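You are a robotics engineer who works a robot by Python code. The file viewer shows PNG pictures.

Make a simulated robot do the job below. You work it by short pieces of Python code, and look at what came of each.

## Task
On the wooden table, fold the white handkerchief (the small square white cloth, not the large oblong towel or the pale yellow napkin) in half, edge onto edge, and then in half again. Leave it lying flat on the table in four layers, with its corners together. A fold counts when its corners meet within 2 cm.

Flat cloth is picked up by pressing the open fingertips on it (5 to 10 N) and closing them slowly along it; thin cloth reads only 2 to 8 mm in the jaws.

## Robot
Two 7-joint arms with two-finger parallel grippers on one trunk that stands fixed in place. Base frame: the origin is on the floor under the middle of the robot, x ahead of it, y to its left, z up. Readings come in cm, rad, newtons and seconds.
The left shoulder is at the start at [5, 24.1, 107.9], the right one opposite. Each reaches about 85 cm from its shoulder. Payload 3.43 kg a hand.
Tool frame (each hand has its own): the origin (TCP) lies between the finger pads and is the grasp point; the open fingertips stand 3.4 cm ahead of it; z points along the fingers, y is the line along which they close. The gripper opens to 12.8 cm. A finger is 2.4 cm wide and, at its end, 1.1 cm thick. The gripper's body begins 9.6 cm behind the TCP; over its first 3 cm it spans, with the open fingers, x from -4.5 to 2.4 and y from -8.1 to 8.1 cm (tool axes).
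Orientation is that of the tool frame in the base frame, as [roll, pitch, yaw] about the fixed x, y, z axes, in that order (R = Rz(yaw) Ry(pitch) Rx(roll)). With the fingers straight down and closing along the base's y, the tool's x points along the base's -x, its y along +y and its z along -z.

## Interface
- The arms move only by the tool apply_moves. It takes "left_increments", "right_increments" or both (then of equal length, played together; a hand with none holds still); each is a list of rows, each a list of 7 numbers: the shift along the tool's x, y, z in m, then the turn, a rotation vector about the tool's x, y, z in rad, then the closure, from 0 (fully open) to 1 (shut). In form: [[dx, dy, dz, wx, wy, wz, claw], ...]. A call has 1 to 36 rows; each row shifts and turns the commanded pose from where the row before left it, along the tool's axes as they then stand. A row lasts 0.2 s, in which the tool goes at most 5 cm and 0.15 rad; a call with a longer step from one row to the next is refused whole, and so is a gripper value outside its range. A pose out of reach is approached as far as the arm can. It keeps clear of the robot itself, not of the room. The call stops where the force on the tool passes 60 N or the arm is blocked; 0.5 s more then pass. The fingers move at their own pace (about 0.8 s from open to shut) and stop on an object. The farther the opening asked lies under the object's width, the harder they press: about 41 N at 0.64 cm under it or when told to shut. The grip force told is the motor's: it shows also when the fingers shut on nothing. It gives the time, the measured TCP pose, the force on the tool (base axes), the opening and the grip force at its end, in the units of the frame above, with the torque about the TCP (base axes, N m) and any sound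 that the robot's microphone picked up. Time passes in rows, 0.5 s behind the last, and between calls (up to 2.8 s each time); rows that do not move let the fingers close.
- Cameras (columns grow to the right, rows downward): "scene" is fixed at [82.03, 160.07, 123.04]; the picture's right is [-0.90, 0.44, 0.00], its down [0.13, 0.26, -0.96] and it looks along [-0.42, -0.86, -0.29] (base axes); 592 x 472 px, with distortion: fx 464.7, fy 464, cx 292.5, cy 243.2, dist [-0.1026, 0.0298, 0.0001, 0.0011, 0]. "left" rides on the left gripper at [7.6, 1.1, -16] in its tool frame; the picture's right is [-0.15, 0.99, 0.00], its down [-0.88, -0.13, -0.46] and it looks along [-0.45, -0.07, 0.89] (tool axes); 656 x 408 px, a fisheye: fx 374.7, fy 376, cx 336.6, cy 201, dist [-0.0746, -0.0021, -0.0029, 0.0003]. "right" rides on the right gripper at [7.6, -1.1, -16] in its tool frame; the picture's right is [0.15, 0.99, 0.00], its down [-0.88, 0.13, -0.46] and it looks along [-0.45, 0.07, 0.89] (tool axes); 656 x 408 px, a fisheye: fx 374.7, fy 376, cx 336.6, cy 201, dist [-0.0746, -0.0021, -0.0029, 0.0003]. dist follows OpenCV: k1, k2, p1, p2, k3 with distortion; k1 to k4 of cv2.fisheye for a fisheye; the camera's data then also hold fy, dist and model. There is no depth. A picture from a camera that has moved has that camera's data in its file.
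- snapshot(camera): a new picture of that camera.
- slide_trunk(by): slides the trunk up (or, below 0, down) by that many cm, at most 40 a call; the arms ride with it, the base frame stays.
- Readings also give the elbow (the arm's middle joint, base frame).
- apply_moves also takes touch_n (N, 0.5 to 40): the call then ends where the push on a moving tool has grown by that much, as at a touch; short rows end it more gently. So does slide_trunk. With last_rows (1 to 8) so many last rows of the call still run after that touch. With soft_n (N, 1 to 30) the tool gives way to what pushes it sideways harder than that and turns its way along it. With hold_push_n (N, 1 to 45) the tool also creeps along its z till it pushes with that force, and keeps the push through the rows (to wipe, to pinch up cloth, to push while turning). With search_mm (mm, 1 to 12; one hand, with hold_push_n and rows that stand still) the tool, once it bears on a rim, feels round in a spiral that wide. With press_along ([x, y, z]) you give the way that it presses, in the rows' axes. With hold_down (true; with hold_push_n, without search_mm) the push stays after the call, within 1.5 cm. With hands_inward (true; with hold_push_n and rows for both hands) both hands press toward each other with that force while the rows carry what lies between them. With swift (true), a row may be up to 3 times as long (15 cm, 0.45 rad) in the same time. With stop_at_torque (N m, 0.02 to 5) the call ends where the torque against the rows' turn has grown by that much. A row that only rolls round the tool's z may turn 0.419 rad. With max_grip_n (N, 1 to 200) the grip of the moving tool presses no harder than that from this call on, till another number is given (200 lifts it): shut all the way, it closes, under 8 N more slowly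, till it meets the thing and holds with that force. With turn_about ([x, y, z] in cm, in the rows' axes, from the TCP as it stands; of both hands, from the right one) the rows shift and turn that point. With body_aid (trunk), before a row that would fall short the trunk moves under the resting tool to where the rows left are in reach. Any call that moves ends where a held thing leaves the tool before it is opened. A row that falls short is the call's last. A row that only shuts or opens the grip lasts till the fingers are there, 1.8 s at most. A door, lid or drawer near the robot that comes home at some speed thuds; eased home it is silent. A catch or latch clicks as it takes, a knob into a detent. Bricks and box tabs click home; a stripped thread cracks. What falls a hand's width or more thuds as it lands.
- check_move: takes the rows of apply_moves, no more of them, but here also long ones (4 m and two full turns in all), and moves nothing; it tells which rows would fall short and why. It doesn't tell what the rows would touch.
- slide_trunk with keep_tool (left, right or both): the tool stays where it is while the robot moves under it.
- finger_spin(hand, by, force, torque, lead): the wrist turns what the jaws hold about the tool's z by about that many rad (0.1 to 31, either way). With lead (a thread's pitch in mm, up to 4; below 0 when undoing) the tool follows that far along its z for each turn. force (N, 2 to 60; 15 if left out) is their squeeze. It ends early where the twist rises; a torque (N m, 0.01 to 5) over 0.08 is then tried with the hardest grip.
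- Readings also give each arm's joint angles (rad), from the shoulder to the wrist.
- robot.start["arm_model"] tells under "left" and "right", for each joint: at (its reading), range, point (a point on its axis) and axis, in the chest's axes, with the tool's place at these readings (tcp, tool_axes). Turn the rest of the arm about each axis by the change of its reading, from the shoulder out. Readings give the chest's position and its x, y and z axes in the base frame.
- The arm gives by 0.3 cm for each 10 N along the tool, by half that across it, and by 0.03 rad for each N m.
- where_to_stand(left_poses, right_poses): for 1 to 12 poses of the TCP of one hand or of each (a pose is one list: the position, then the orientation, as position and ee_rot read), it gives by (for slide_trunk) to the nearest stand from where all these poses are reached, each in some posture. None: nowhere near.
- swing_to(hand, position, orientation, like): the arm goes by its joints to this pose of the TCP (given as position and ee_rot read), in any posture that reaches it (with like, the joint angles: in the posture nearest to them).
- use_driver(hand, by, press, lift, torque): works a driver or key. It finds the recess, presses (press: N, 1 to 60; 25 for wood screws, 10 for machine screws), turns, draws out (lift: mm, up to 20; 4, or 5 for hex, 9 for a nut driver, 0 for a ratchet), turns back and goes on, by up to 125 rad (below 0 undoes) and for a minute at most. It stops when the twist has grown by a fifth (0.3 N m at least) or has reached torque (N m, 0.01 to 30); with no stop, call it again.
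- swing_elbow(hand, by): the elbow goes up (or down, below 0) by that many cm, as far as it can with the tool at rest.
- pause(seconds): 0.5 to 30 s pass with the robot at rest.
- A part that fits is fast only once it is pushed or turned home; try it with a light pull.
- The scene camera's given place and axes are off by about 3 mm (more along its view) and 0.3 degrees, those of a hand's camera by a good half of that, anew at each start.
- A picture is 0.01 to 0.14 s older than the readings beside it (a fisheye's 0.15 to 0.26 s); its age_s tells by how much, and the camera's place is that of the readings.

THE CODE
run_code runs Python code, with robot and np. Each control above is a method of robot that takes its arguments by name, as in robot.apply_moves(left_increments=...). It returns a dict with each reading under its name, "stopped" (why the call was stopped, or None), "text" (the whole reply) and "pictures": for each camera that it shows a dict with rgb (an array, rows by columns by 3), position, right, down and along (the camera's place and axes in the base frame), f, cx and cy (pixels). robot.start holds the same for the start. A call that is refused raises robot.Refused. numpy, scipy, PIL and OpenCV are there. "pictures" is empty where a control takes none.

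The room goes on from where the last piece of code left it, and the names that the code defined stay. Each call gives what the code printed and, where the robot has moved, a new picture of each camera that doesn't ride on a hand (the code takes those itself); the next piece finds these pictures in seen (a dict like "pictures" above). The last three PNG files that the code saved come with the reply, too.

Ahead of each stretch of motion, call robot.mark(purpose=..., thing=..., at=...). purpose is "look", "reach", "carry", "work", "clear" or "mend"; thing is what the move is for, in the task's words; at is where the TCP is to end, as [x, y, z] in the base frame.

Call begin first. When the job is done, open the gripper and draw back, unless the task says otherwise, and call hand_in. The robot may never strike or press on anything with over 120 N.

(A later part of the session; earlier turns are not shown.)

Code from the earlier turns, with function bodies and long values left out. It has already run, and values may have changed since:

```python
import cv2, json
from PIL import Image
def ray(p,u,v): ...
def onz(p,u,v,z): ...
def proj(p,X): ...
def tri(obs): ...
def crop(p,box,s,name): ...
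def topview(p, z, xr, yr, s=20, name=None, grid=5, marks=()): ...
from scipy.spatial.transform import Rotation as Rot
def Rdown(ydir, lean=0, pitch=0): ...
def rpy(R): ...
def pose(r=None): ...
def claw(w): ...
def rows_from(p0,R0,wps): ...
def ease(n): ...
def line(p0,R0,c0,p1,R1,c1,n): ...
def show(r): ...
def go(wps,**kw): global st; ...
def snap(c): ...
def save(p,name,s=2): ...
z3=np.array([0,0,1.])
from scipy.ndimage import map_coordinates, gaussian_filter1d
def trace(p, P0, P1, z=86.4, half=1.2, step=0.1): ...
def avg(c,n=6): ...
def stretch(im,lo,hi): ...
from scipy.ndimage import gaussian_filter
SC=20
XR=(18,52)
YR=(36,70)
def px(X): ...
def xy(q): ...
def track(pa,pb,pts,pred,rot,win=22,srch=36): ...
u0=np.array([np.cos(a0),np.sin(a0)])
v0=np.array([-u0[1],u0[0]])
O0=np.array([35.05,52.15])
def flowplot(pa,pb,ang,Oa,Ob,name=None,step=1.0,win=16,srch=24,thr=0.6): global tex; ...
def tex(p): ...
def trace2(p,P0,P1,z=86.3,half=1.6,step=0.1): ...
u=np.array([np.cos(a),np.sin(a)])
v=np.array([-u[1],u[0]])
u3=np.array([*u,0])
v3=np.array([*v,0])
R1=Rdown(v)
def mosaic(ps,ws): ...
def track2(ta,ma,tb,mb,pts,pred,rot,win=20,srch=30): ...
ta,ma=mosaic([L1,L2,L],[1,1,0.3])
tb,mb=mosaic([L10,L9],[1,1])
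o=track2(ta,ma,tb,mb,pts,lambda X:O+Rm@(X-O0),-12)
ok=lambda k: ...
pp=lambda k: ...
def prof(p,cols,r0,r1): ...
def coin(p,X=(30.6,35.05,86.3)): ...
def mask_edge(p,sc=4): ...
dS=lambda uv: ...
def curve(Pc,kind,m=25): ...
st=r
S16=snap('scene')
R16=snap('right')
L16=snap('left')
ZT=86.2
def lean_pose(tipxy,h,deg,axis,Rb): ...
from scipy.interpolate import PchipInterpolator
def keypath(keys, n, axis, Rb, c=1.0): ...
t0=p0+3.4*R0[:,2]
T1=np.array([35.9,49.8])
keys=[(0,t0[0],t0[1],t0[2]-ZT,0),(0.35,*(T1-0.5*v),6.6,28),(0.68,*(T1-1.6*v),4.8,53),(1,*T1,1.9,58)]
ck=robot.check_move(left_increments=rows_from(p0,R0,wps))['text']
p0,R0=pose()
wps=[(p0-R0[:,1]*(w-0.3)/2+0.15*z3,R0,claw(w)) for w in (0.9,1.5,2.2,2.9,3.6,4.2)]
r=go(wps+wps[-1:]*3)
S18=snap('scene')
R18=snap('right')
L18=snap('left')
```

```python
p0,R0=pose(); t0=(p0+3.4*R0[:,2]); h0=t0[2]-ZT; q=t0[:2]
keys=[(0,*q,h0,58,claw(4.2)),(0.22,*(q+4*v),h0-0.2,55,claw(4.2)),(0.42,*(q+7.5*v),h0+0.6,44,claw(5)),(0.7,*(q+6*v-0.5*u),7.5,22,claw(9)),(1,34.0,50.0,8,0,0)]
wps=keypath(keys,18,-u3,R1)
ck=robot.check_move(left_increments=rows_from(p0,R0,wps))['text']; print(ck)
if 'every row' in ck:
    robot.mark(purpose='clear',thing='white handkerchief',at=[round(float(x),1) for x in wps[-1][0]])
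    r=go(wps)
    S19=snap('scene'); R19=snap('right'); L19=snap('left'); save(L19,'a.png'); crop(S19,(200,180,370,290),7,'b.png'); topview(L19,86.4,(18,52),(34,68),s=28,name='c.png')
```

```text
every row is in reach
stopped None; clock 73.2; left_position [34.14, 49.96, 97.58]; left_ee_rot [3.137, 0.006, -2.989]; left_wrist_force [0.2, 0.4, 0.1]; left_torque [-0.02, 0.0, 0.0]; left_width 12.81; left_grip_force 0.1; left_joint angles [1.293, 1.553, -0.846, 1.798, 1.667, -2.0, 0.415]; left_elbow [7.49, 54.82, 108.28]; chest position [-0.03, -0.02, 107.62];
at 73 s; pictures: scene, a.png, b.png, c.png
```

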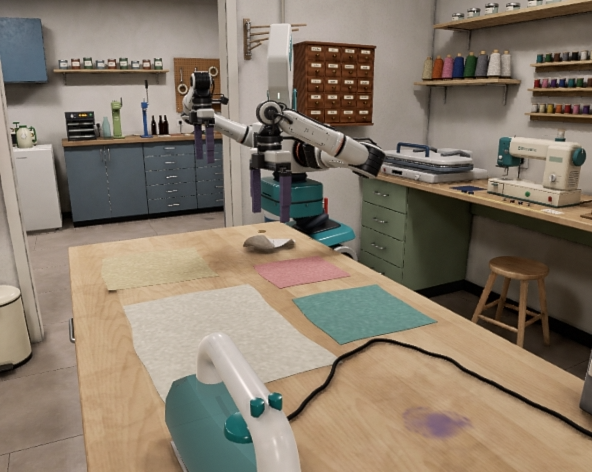

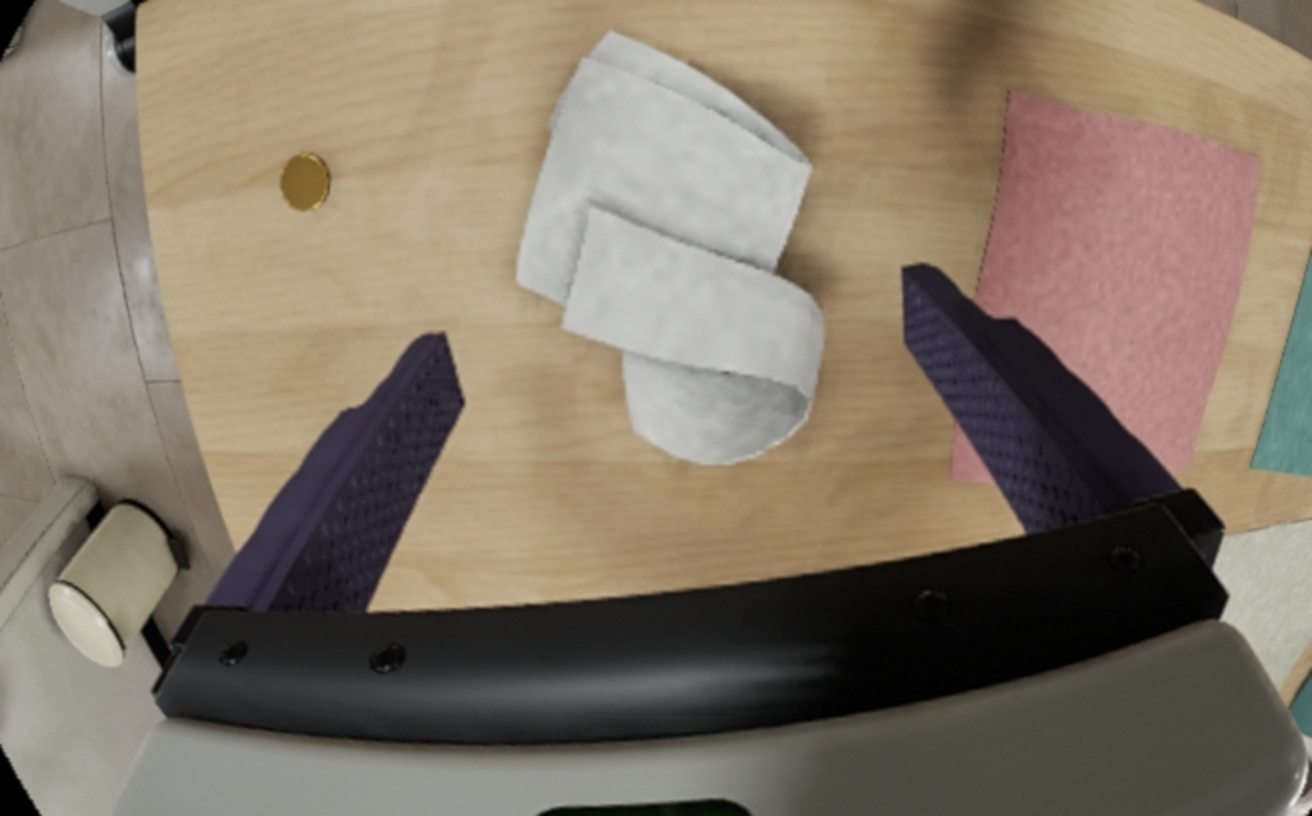

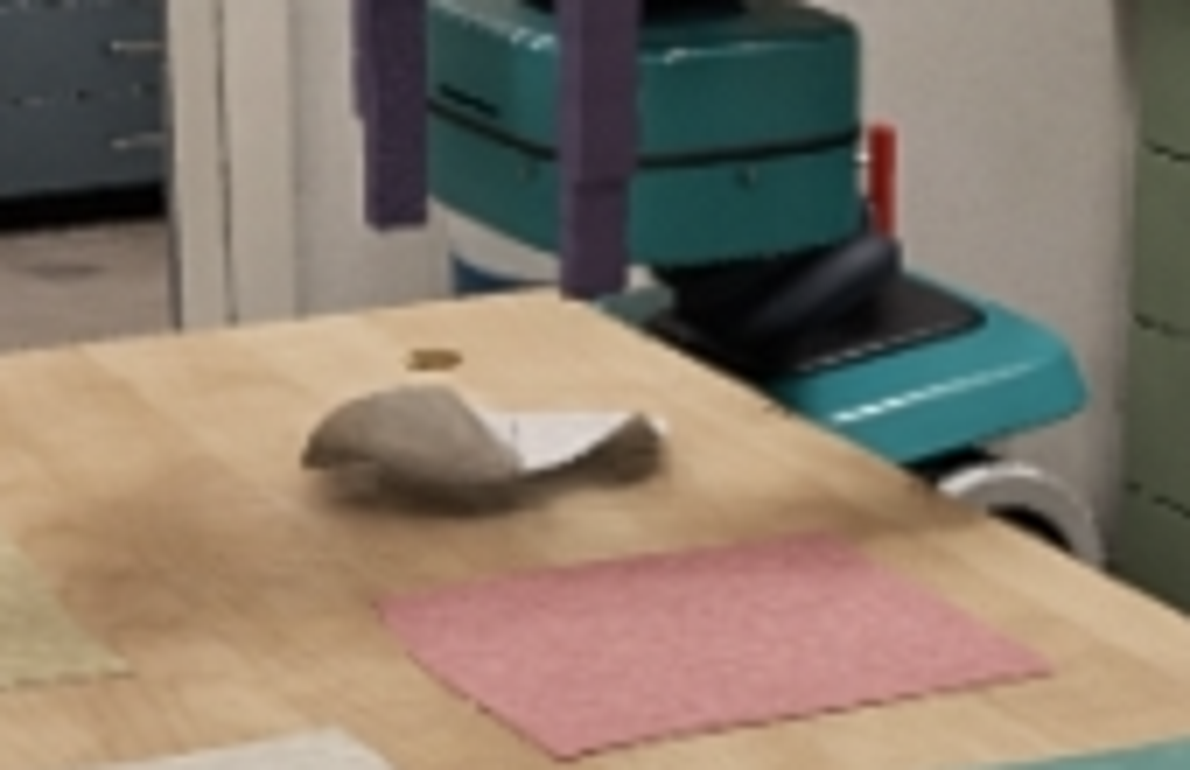

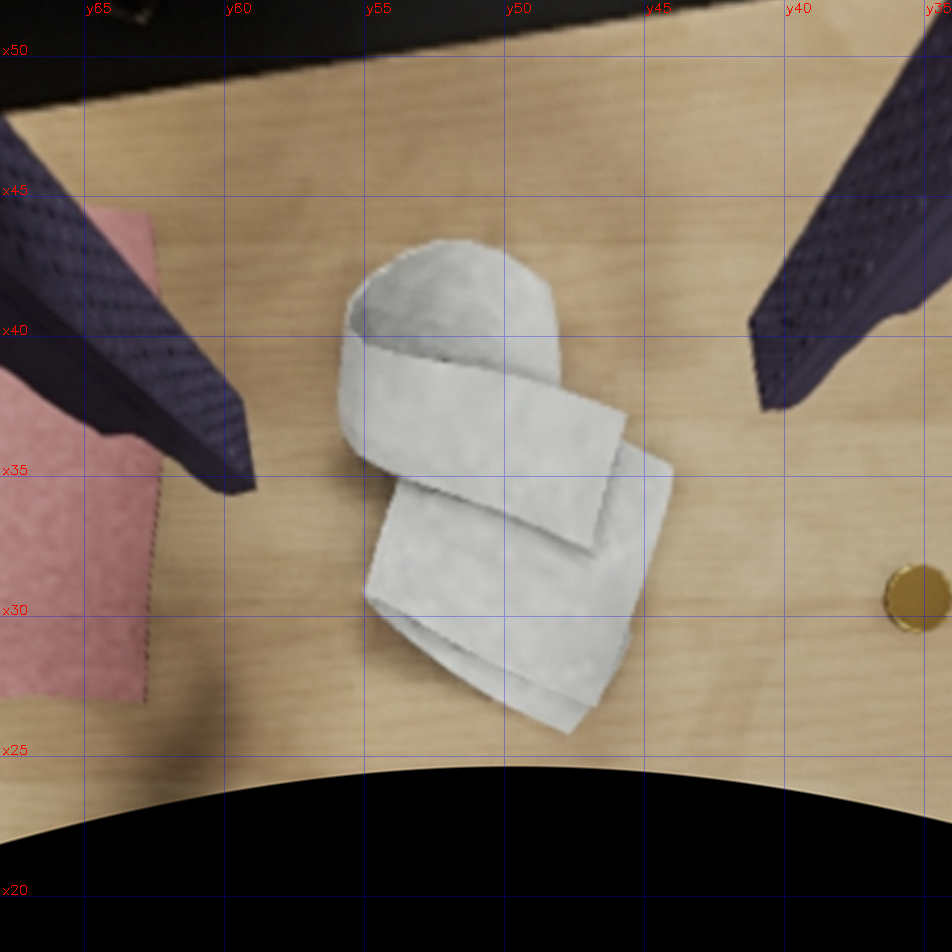

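```python
L19=avg('left',8); S19=avg('scene',8); R19=avg('right',8)
im=cv2.resize(L19['rgb'][5:240,245:425],None,fx=5,fy=5,interpolation=cv2.INTER_CUBIC); Image.fromarray(stretch(im,90,215)).save('a.png')
crop(S19,(236,228,302,258),16,'b.png'); crop(R19,(606,100,656,230),8,'c.png')
```

```text
at 73 s; pictures: a.png, b.png, c.png
```

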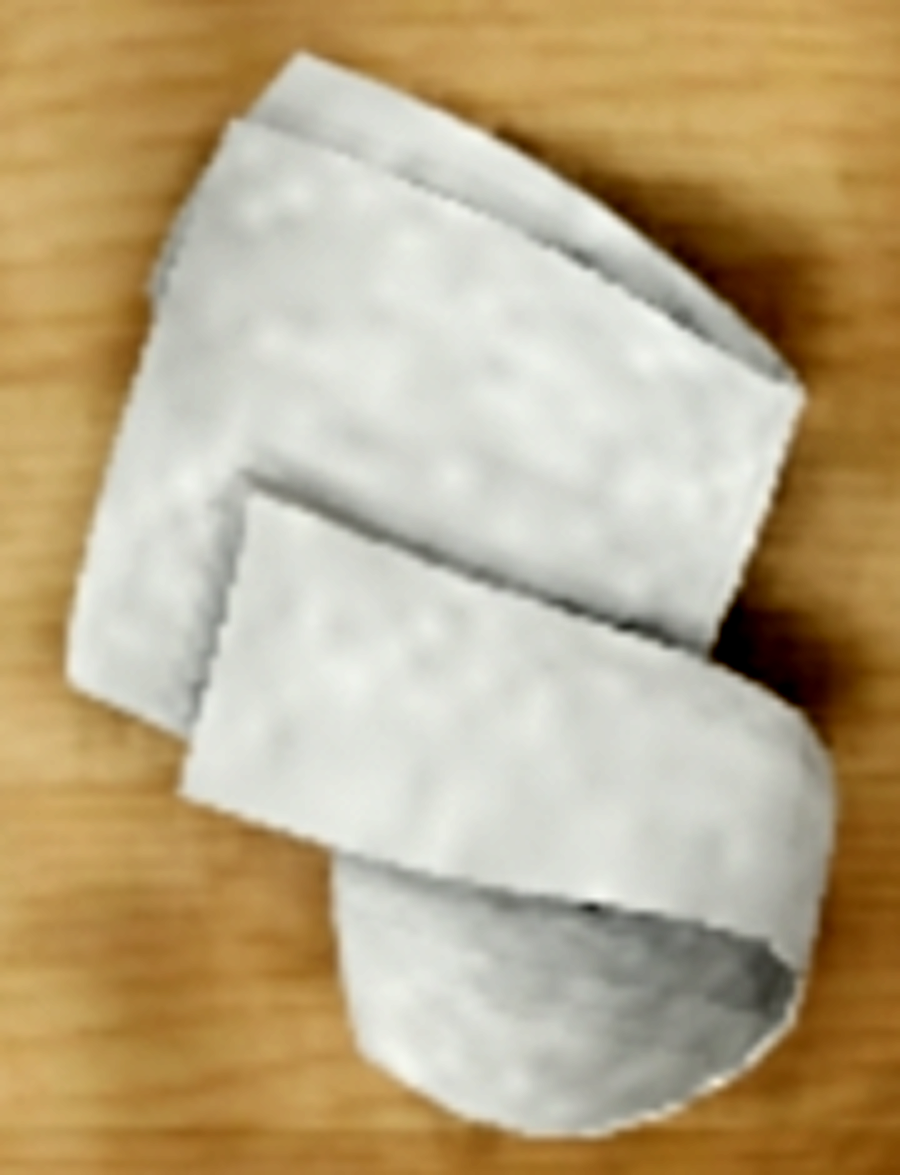

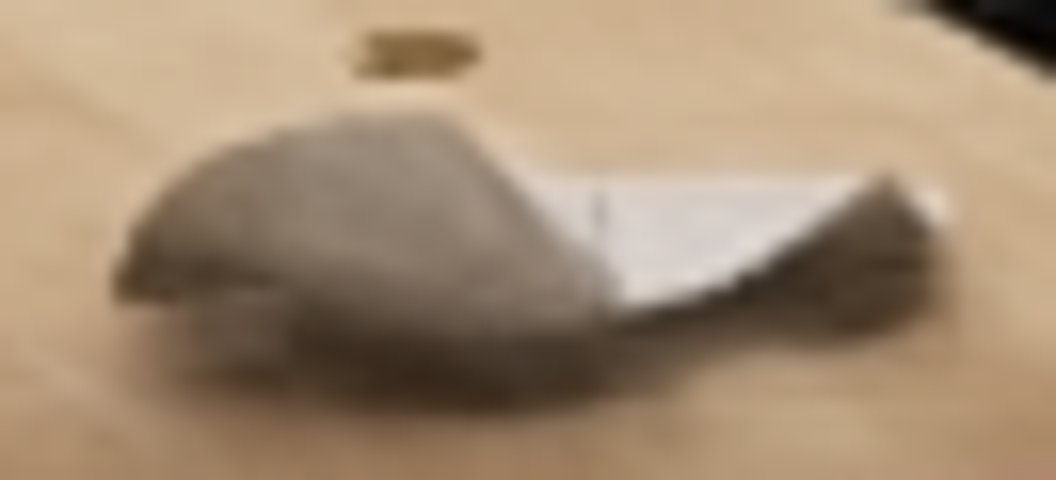

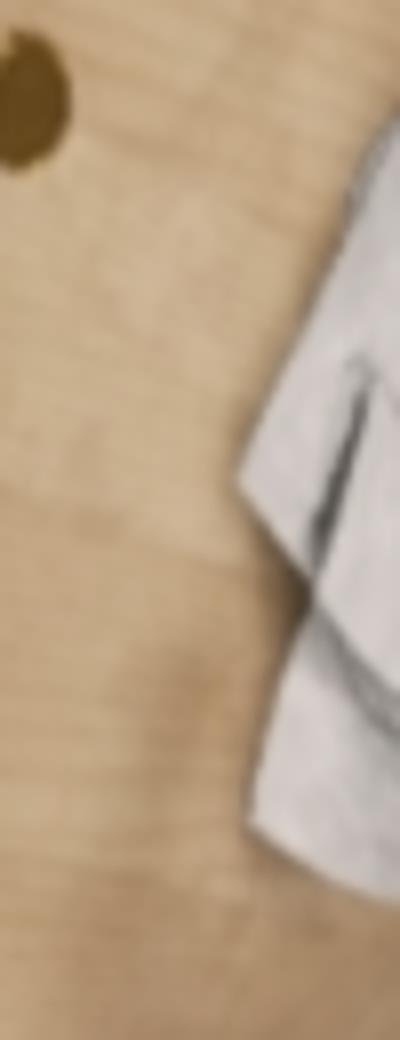

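```python
a=np.radians(-17); d=np.array([np.cos(a),np.sin(a)]); e=np.array([-d[1],d[0]]); d3=np.array([*d,0]); e3=np.array([*e,0])
R2=Rdown(-d)
p0,R0=pose()
wps=line(p0,R0,0,np.array([33.5,49.8,94.6]),R2,claw(5.5),11)
ck=robot.check_move(left_increments=rows_from(p0,R0,wps))['text']; print(ck)
if 'every row' in ck:
    robot.mark(purpose='mend',thing='white handkerchief',at=[33.5,49.8,89.9])
    r=go(wps)
    L20=avg('left',6); save(L20,'a.png'); topview(L20,86.6,(18,52),(34,68),s=28,name='c.png')
```

```text
every row is in reach
stopped None; clock 75.8; left_position [33.61, 49.76, 94.58]; left_ee_rot [3.138, -0.005, -1.872]; left_wrist_force [0.3, -0.2, 0.1]; left_torque [-0.01, -0.02, 0.0]; left_width 5.54; left_grip_force 0.1; left_joint angles [1.199, 1.616, -0.873, 1.848, 1.686, -1.883, 1.525]; left_elbow [5.68, 55.17, 108.68]; chest position [-0.05, -0.02, 107.62];
at 76 s; pictures: scene, a.png, c.png
```

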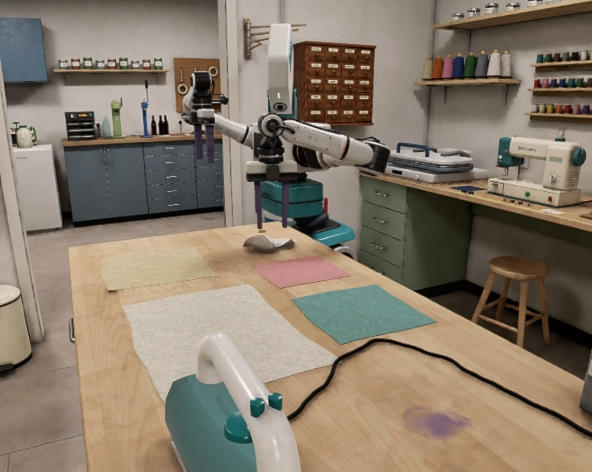

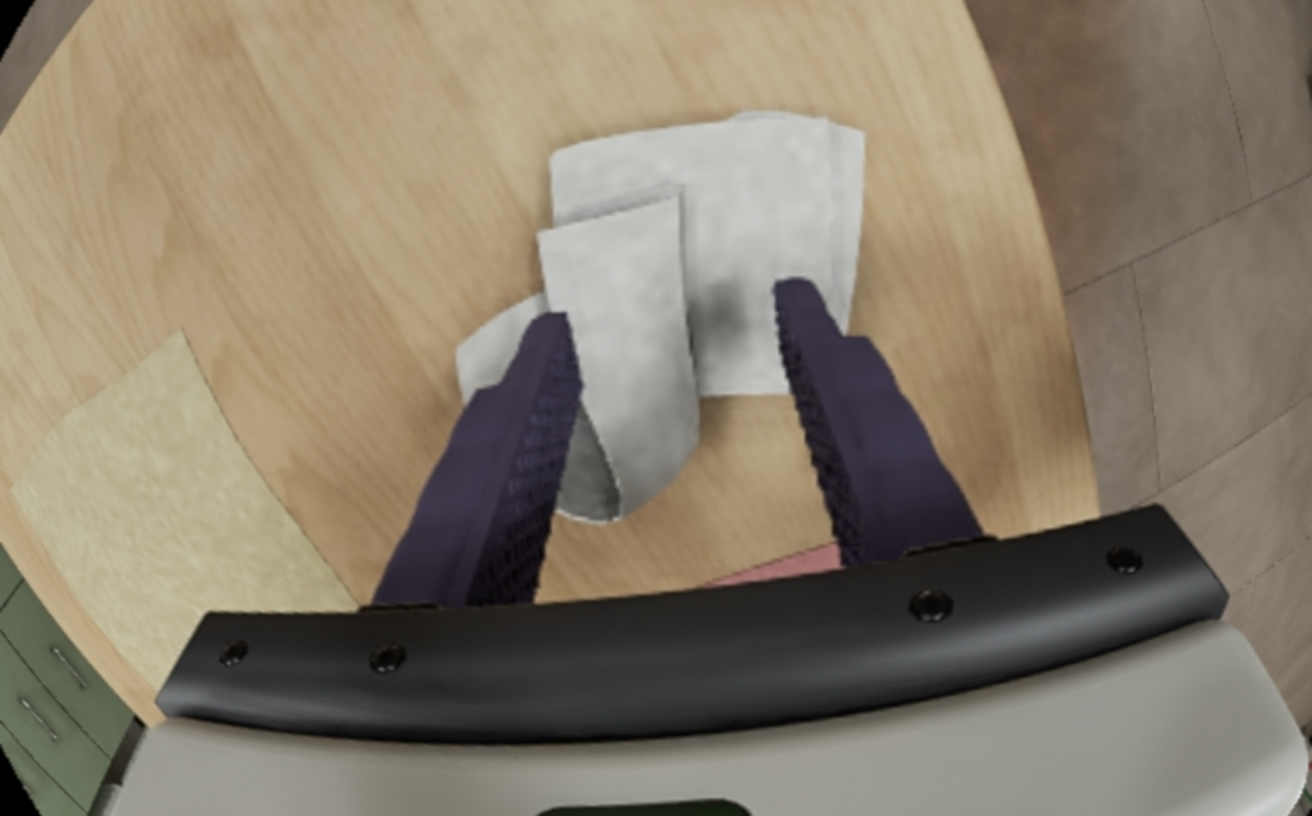

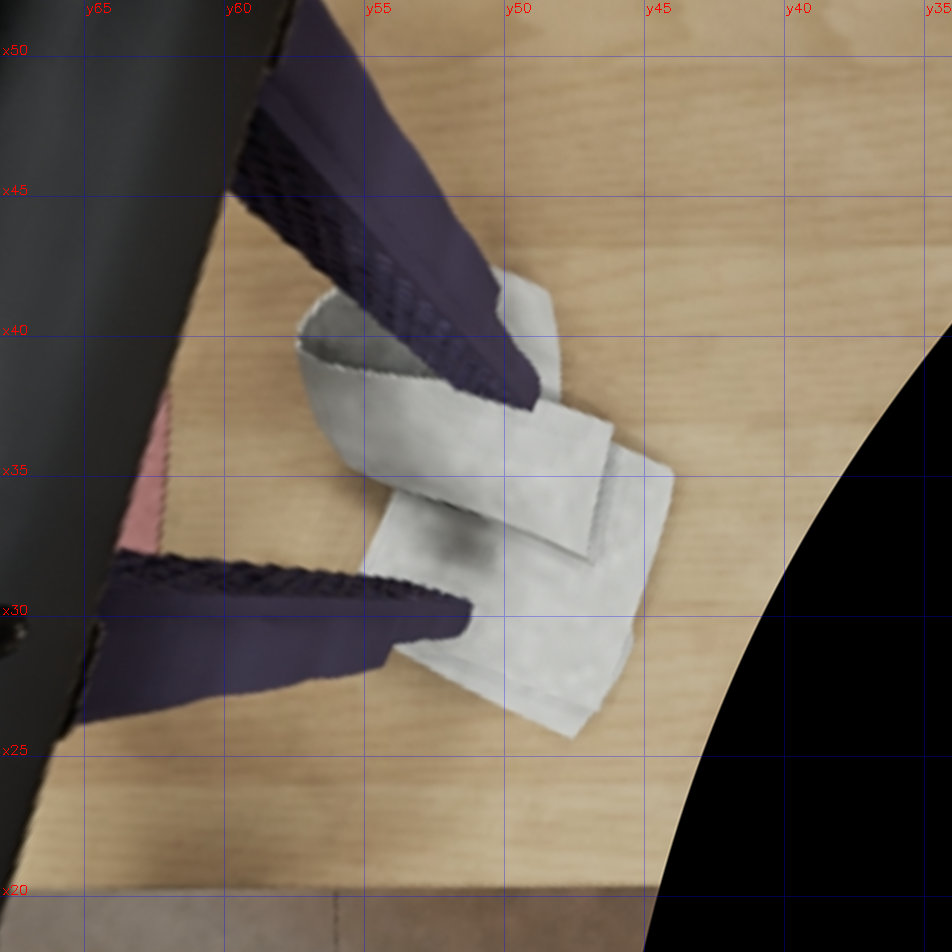

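```python
im=cv2.resize(L20['rgb'][45:270,220:445],None,fx=5,fy=5,interpolation=cv2.INTER_CUBIC); Image.fromarray(stretch(im,80,215)).save('a.png')
z19=lambda x,y:(245+(x+.5)/5-.5,5+(y+.5)/5-.5)
h20=lambda x,y:((x+.5)/2-.5,(y+.5)/2-.5)
KP={}
for nm,a_,b_ in [('A top',(232,120),(827,117)),('D',(300,52),(864,131)),('pleat corner',(68,675),(552,157)),('flap -u',(252,488),(678,196)),('flap +u',(182,795),(538,233)),('C',(362,1050),(456,350)),('loop',(800,990),(615,520))]:
    X,er=tri([(L19,*z19(*a_)),(L20,*h20(*b_))]); KP[nm]=X; print(nm,np.round(X,1),er,'d,e',np.round([(X[:2]-[26.8,46.7])@d,(X[:2]-[26.8,46.7])@e],1))
```

```text
A top [26.7 46.7 86.6] [0.11, 0.11] d,e [-0.1 -0. ]
D [25.7 47.6 86.4] [0.12, 0.12] d,e [-1.3  0.6]
pleat corner [35.2 44.1 86.7] [0.02, 0.02] d,e [ 8.8 -0.1]
flap -u [32.1 47.  87.2] [0.06, 0.06] d,e [5.  1.9]
flap +u [36.4 45.9 88.2] [0.07, 0.07] d,e [9.4 2.1]
C [41.5 48.4 86.8] [0.02, 0.02] d,e [13.6  6. ]
loop [38.  54.6 91.3] [0.05, 0.05] d,e [ 8.4 10.8]
at 76 s; pictures: a.png
```

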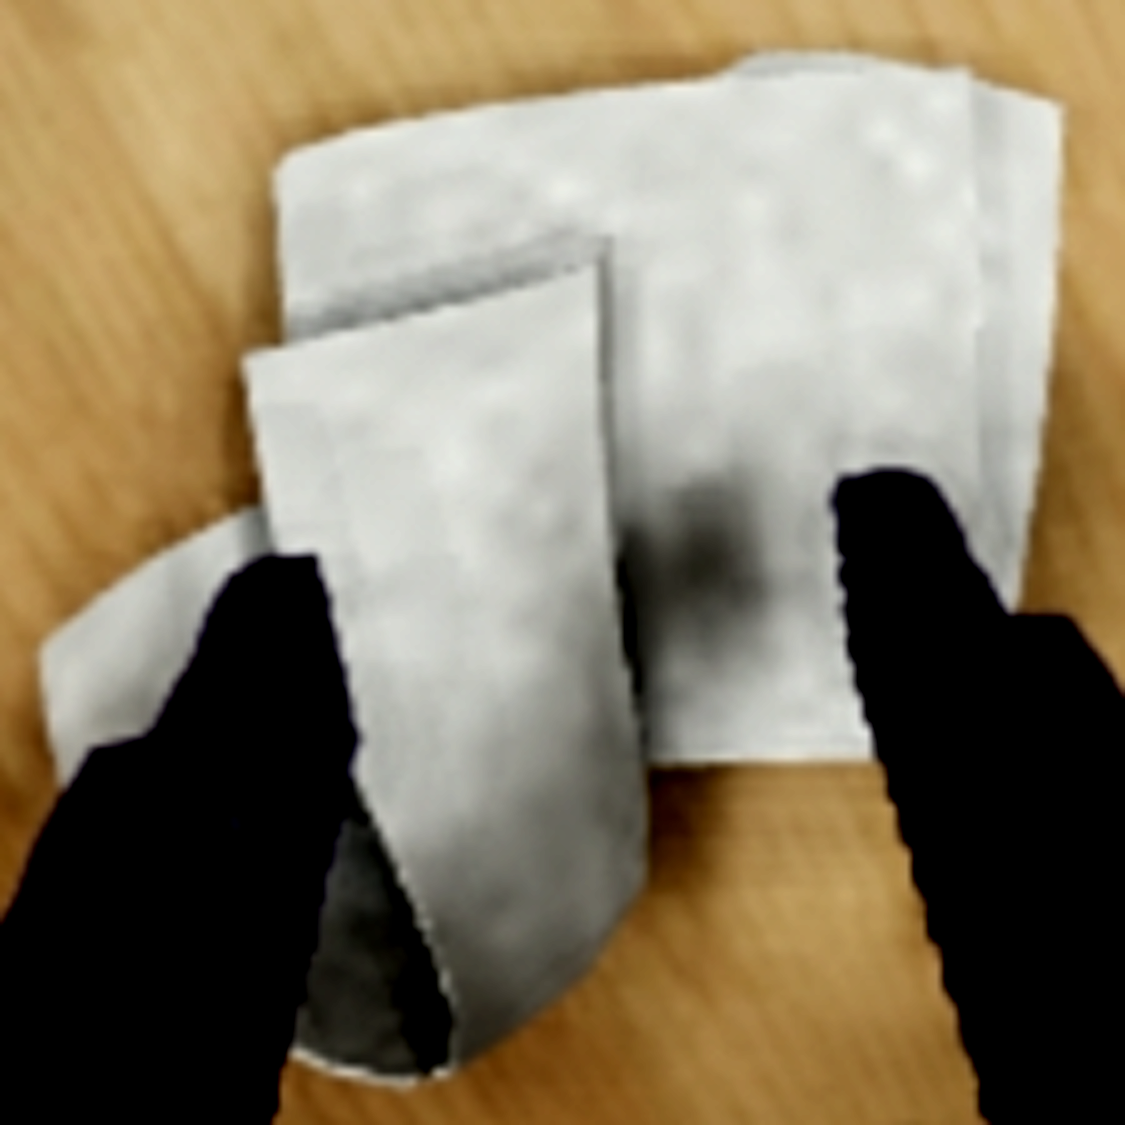

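```python
# full material picture: initial mosaic, holes filled from the later flat views
from scipy.interpolate import RBFInterpolator
gs=np.arange(-9,9.1,1.0); pts0=np.array([O0+i*u0+j*v0 for i in gs for j in gs])
good=[k for k in range(len(pts0)) if o[k] is not None and o[k][1]>0.65]
src=pts0[good]; dst=np.array([o[k][0] for k in good])
rb=RBFInterpolator(src,dst,smoothing=5); er=np.linalg.norm(rb(src)-dst,axis=1); rb=RBFInterpolator(src[er<0.25],dst[er<0.25],smoothing=2)
MS=10; g=np.arange(-11,11,1/MS); UU,VV=np.meshgrid(g,g,indexing='xy')   # columns = u, rows = v
Xm=O0+UU.reshape(-1,1)*u0+VV.reshape(-1,1)*v0
def samp(t,X): return map_coordinates(t,[(XR[1]-X[:,0])*SC,(YR[1]-X[:,1])*SC],order=1).reshape(UU.shape)
Xd=rb(Xm); m1=samp(ma,Xm);m2=samp(mb,Xd)
MAT=((samp(ta,Xm)*m1+samp(tb,Xd)*m2*0.7)/np.maximum(m1+0.7*m2,1e-3)).astype(np.float32)
def patch(p,c,ax,ay,hx,hy):
    gx=np.arange(-hx,hx,1/MS);gy=np.arange(-hy,hy,1/MS);GX,GY=np.meshgrid(gx,gy)
    X=np.array(c)+GX.reshape(-1,1)*ax+GY.reshape(-1,1)*ay; uv=proj(p,X)
    t=map_coordinates(p['rgb'].astype(float).mean(2),[uv[:,1],uv[:,0]],order=3).reshape(GX.shape)
    return np.clip(gaussian_filter(t-gaussian_filter(t,5,mode='nearest'),0.75),-4,4).astype(np.float32)
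def ident(p,c,ax,ay,hx,hy):
    out=[]; ax=np.array(ax)/np.linalg.norm(ax); ay=np.array(ay)/np.linalg.norm(ay)
    for sx in (0.8,0.9,1):
     for sy in (0.8,0.9,1):
      T=patch(p,c,ax*sx,ay*sy,hx/sx,hy/sy)
      for mir in (1,-1):
        for an in range(0,360,5):
            M=cv2.getRotationMatrix2D((110,110),an,1); W=cv2.warpAffine(MAT,M,(220,220))
            Rm=cv2.matchTemplate(W+np.random.randn(220,220).astype(np.float32)*0.05,T if mir==1 else T[::-1].copy(),cv2.TM_CCOEFF_NORMED); _,mx,_,lc=cv2.minMaxLoc(Rm)
            cc=cv2.invertAffineTransform(M)@np.array([lc[0]+T.shape[1]/2,lc[1]+T.shape[0]/2,1])
            out.append((round(mx,2),mir,an,np.round(cc/MS-11,1).tolist(),sx,sy))
    out.sort(key=lambda x:-x[0]); res=[]
    for q in out:
        if all(np.linalg.norm(np.array(q[3])-r_[3])>2 or q[1]!=r_[1] for r_ in res): res.append(q)
        if len(res)==3: break
    return res
A4=np.array([26.8,46.7]); DE=lambda a,b,z:np.array([*(A4+a*d+b*e),z])
print('near piece',ident(L19,DE(2.7,4,86.9),d3,e3,1.8,3))
print('flap',ident(L19,DE(7.3,5.3,88.3),d3+0.2*z3,e3+0.25*z3,1.6,2.8))
print('scoop',ident(L19,DE(12,8,87.2),d3,e3+0.2*z3,1.3,1.6))
Image.fromarray(cv2.resize(np.clip(128+MAT*25,0,255).astype(np.uint8),None,fx=3,fy=3)).save('a.png')
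```

```text
near piece [(0.77, 1, 5, [-6.9, -5.7], 0.9, 1), (0.45, 1, 10, [-0.1, 1.8], 0.8, 1), (0.44, 1, 65, [-1.4, -8.4], 0.9, 0.9)]
flap [(0.67, 1, 355, [8.8, -6.8], 1, 1), (0.46, -1, 285, [-1.5, -6.5], 1, 0.8), (0.46, 1, 190, [-3.3, -3.8], 1, 0.9)]
scoop [(0.62, 1, 215, [-2.9, 4.8], 1, 0.9), (0.61, -1, 90, [-5.7, -8.3], 1, 0.9), (0.6, 1, 285, [3.5, -6.2], 1, 0.8)]
at 76 s; pictures: a.png
```

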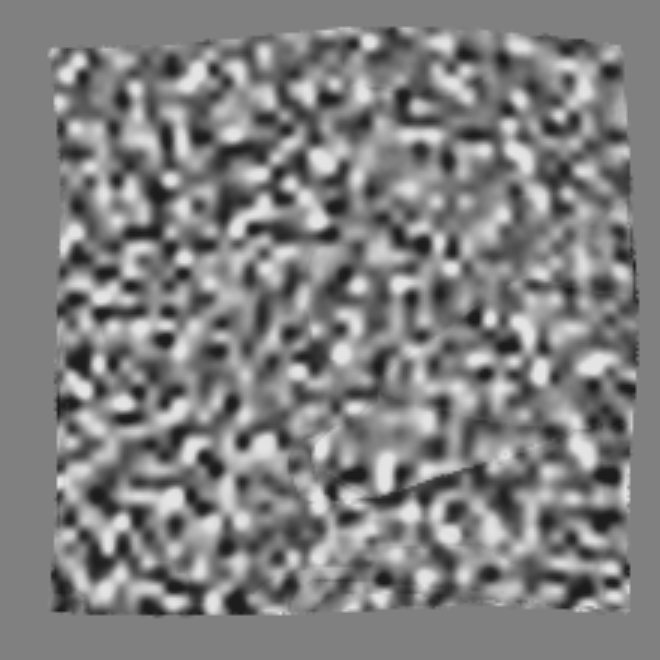

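```python
G=DE(6.1,4.8,0)[:2]
robot.mark(purpose='mend',thing='white handkerchief',at=[*np.round(G,1).tolist(),89.9])
wps=[(np.array([*G,93.3]),R2,claw(4.2)),(np.array([*G,92.4]),R2,claw(3.6))]+[(np.array([*G,z]),R2,claw(3.6)) for z in (91.7,91.1,90.7,90.35,90.05,89.8,89.55,89.3)]
r=go(wps,touch_n=3)
S21=snap('scene'); L21=snap('left'); save(L21,'a.png'); crop(S21,(200,180,370,290),7,'b.png')
```

```text
stopped stopped in row 9 (left hand): the force on the tool changed by as much as was asked; the commanded pose now lies on the row's line, as far along as the tool got; clock 78.7; left_position [33.91, 49.49, 90.14]; left_ee_rot [3.141, 0.003, -1.863]; left_wrist_force [-0.7, 0.3, 1.0]; left_torque [-0.01, -0.01, 0.03]; left_width 3.64; left_grip_force 0.1; left_joint angles [1.117, 1.648, -0.948, 1.892, 1.655, -1.723, 1.539]; left_elbow [4.84, 55.04, 109.09]; chest position [-0.06, 0.0, 107.76];
at 79 s; pictures: scene, a.png, b.png
```

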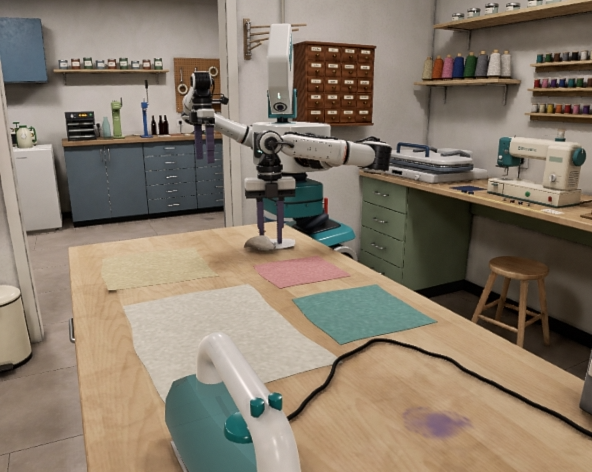

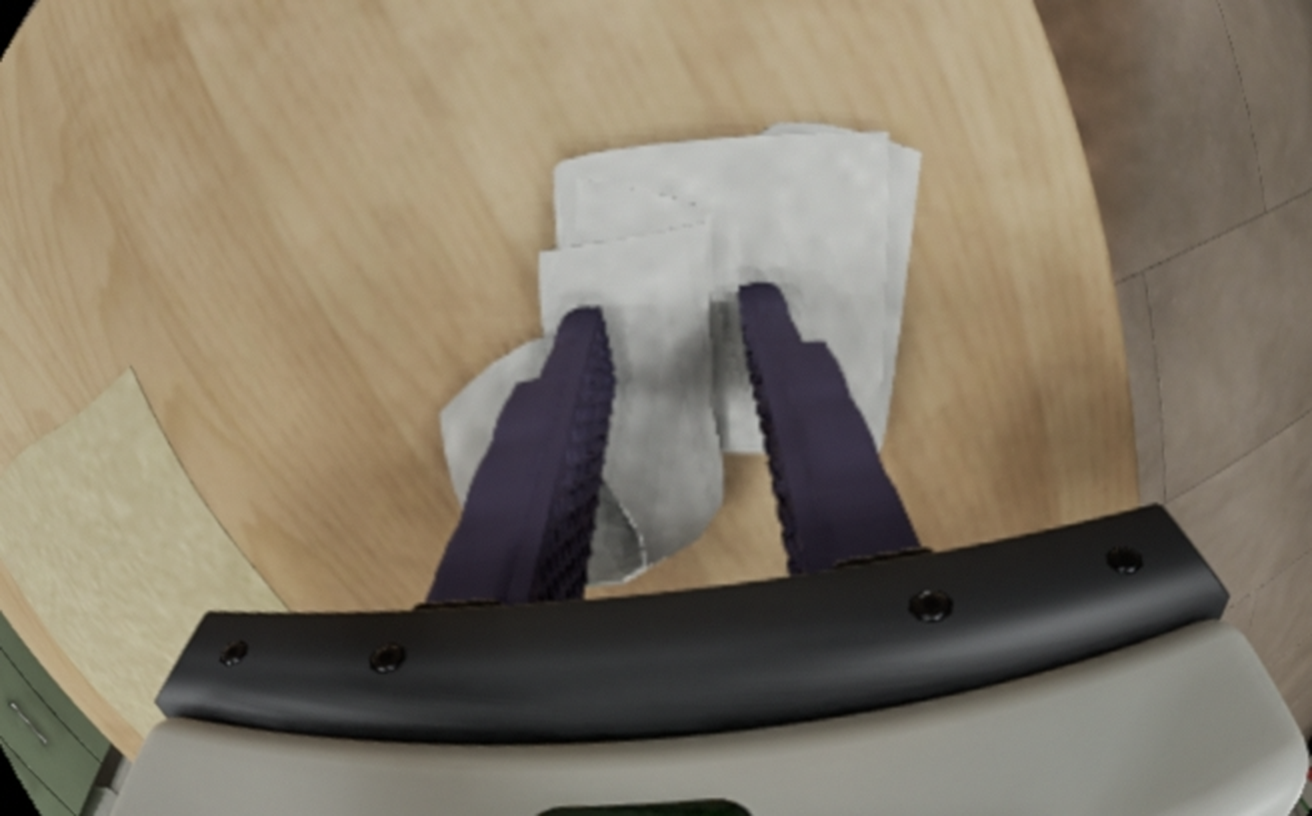

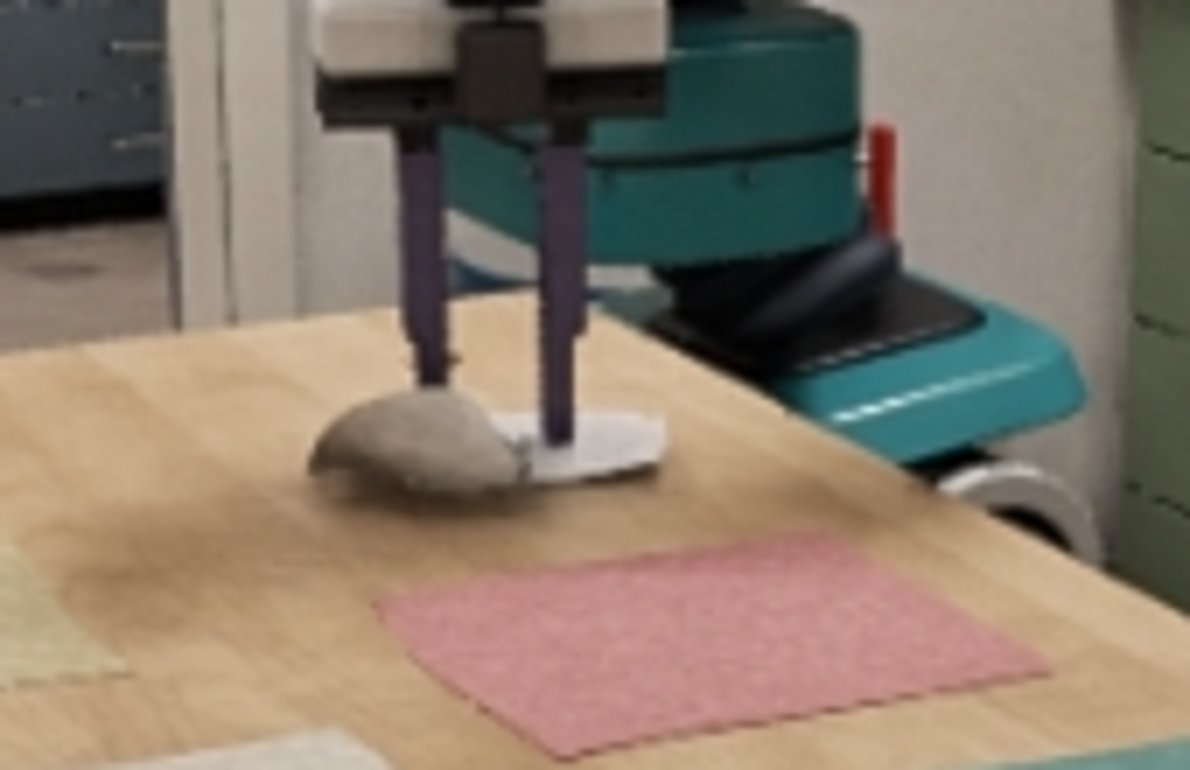

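```python
def two_tip(F1,w,dz,Rb):
    # pose with the +y fingertip at F1 and the -y fingertip dz higher
    th=np.arcsin(dz/(w+0.9)); R=Rb@Rot.from_rotvec([th,0,0]).as_matrix()
    return np.array(F1)-R@np.array([0,w/2+0.45,3.4]),R,claw(w)
p0,R0=pose(); F1=p0+R0@np.array([0,3.6/2+0.45,3.4]); print(F1)
F1[2]-=0.3
wps=[two_tip(F1,3.6,0.3,R2)]*5
r=go(wps,hold_push_n=7); print(r.get('left_mean force'),pose()[1].T@np.array(r['left_torque']))
p0,R0=pose(); F1=p0+R0@np.array([0,3.6/2+0.45,3.4]); print(F1)
wps=[two_tip(F1,w,dz,R2) for w,dz in [(3.6,0.3),(4.1,0.3),(4.6,0.27),(5.1,0.2),(5.6,0.15),(6.1,0.12),(6.1,0.12)]]
r=go(wps,hold_push_n=7); print(r.get('left_mean force'),pose()[1].T@np.array(r['left_torque']))
S22=snap('scene'); L22=snap('left'); save(L22,'a.png'); crop(S22,(200,180,370,290),7,'b.png')
```

```text
[31.7563822  50.1484863  86.74134936]
stopped None; clock 79.8; left_position [33.63, 49.58, 90.06]; left_ee_rot [-3.073, -0.001, -1.87]; left_wrist_force [-0.4, -0.8, 6.1]; left_torque [0.0, 0.09, 0.01]; left_width 3.63; left_grip_force 0.2; left_joint angles [1.112, 1.724, -0.976, 1.927, 1.691, -1.609, 1.501]; left_elbow [2.7, 55.02, 110.04]; chest position [-0.07, -0.03, 107.77]; 
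[-0.09, 0.06, 5.13] [-0.08599139  0.02577468 -0.0118805 ]
[31.70665365 50.16957189 86.51378458]
stopped None; clock 81.4; left_position [34.98, 49.26, 90.06]; left_ee_rot [-3.119, 0.0, -1.866]; left_wrist_force [-2.5, 0.1, 7.0]; left_torque [-0.01, -0.13, 0.01]; left_width 6.08; left_grip_force 0.0; left_joint angles [1.112, 1.627, -0.942, 1.878, 1.644, -1.702, 1.539]; left_elbow [5.17, 55.21, 108.75]; chest position [-0.08, -0.03, 107.77]; 
None [ 0.12728593 -0.02847278 -0.00935917]
at 82 s; pictures: scene, a.png, b.png
```

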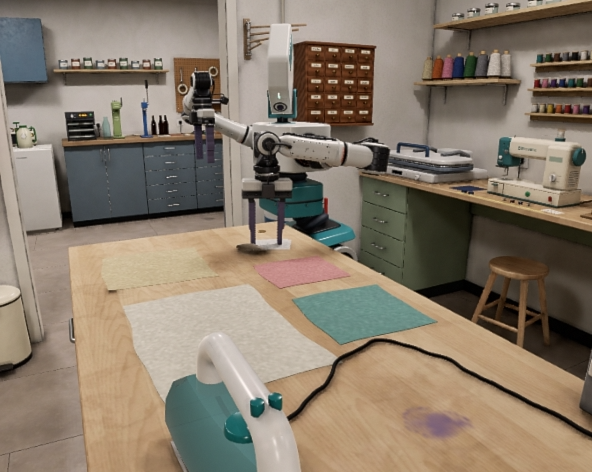

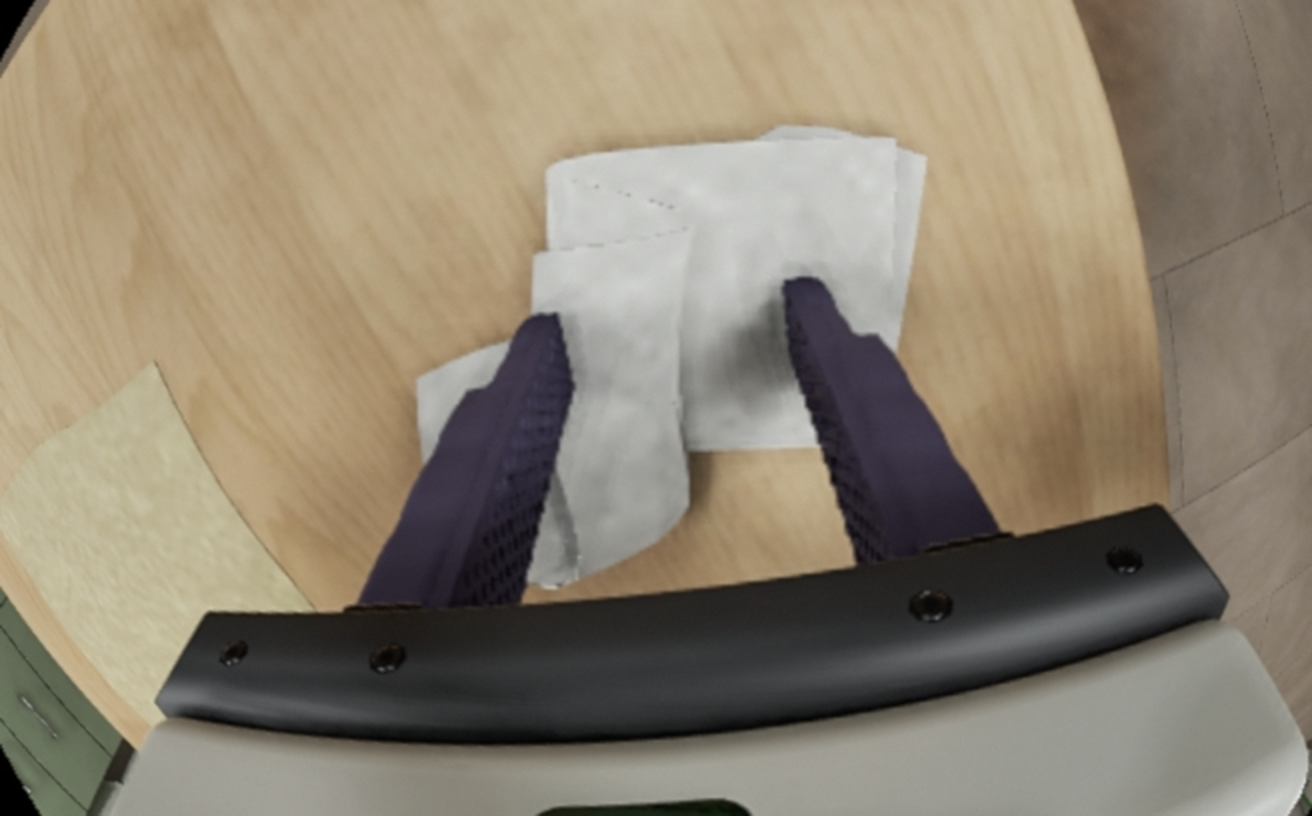

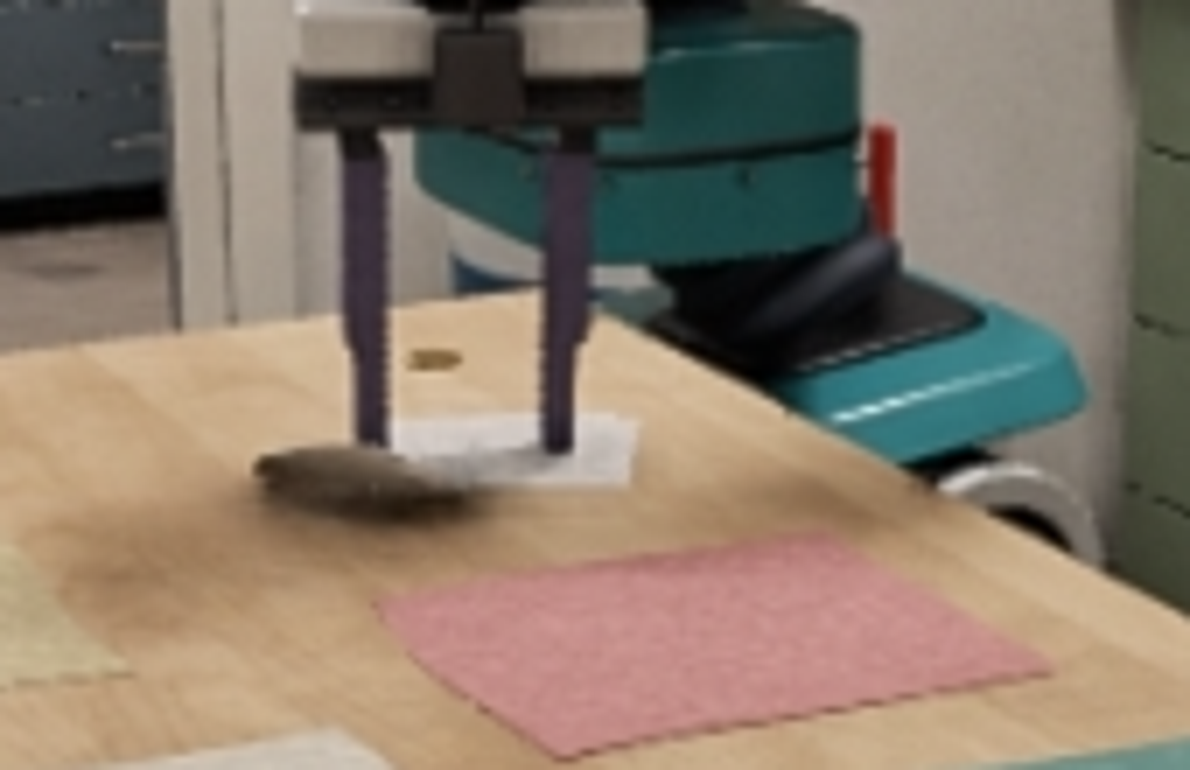

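```python
def split(r,w):
    R=pose(r)[1]; F=R.T@np.array(r['left_wrist_force']); T=R.T@np.array(r['left_torque'])
    y=(T[0]+0.034*F[1])/min(F[2],-1)*100
    return 0.5+0.5*y/(w/2+0.45),F
def tips(r=None):
    r=r or st; p,R=pose(r); w=r['left_width']
    return p+R@np.array([0,w/2+0.45,3.4]),p+R@np.array([0,-w/2-0.45,3.4])
def go_q(wps,**kw):
    global st
    r=robot.apply_moves(left_increments=rows_from(*pose(),wps),**kw); st=r; return r
w=6.1; dz=0.26
for it in range(4):
    F1=tips()[0]
    if it==0: F1[2]-=0.05; seq=[w,w]
    else: seq=[w+0.4,w+0.8,w+0.8]; w+=0.8
    r=go_q([two_tip(F1,x,dz,R2) for x in seq],hold_push_n=7)
    f,F=split(r,w); t1,t2=tips(); print(round(w,1),round(dz,2),'share1',round(f,2),np.round(F,1),np.round(t1,2),np.round(t2,2),r['stopped'])
    if r['stopped']: break
    dz=float(np.clip(dz+0.16*np.clip(0.65-f,-0.5,0.5),-0.2,0.45))
S23=snap('scene'); L23=snap('left'); save(L23,'a.png'); crop(S23,(200,180,370,290),7,'b.png')
```

```text
6.1 0.26 share1 0.49 [ 0.   1.3 -7.7] [31.74 50.26 86.51] [38.41 48.22 86.77] None
6.9 0.29 share1 0.39 [-0.6  1.6 -7.2] [31.72 50.2  86.52] [39.09 47.92 86.77] None
7.7 0.33 share1 0.74 [ 0.3  2.  -5.6] [31.66 50.26 86.27] [39.88 47.74 86.6 ] None
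8.5 0.31 share1 0.66 [-0.6  1.9 -7.5] [31.71 50.16 86.48] [40.66 47.43 86.76] None
at 85 s; pictures: scene, a.png, b.png
```

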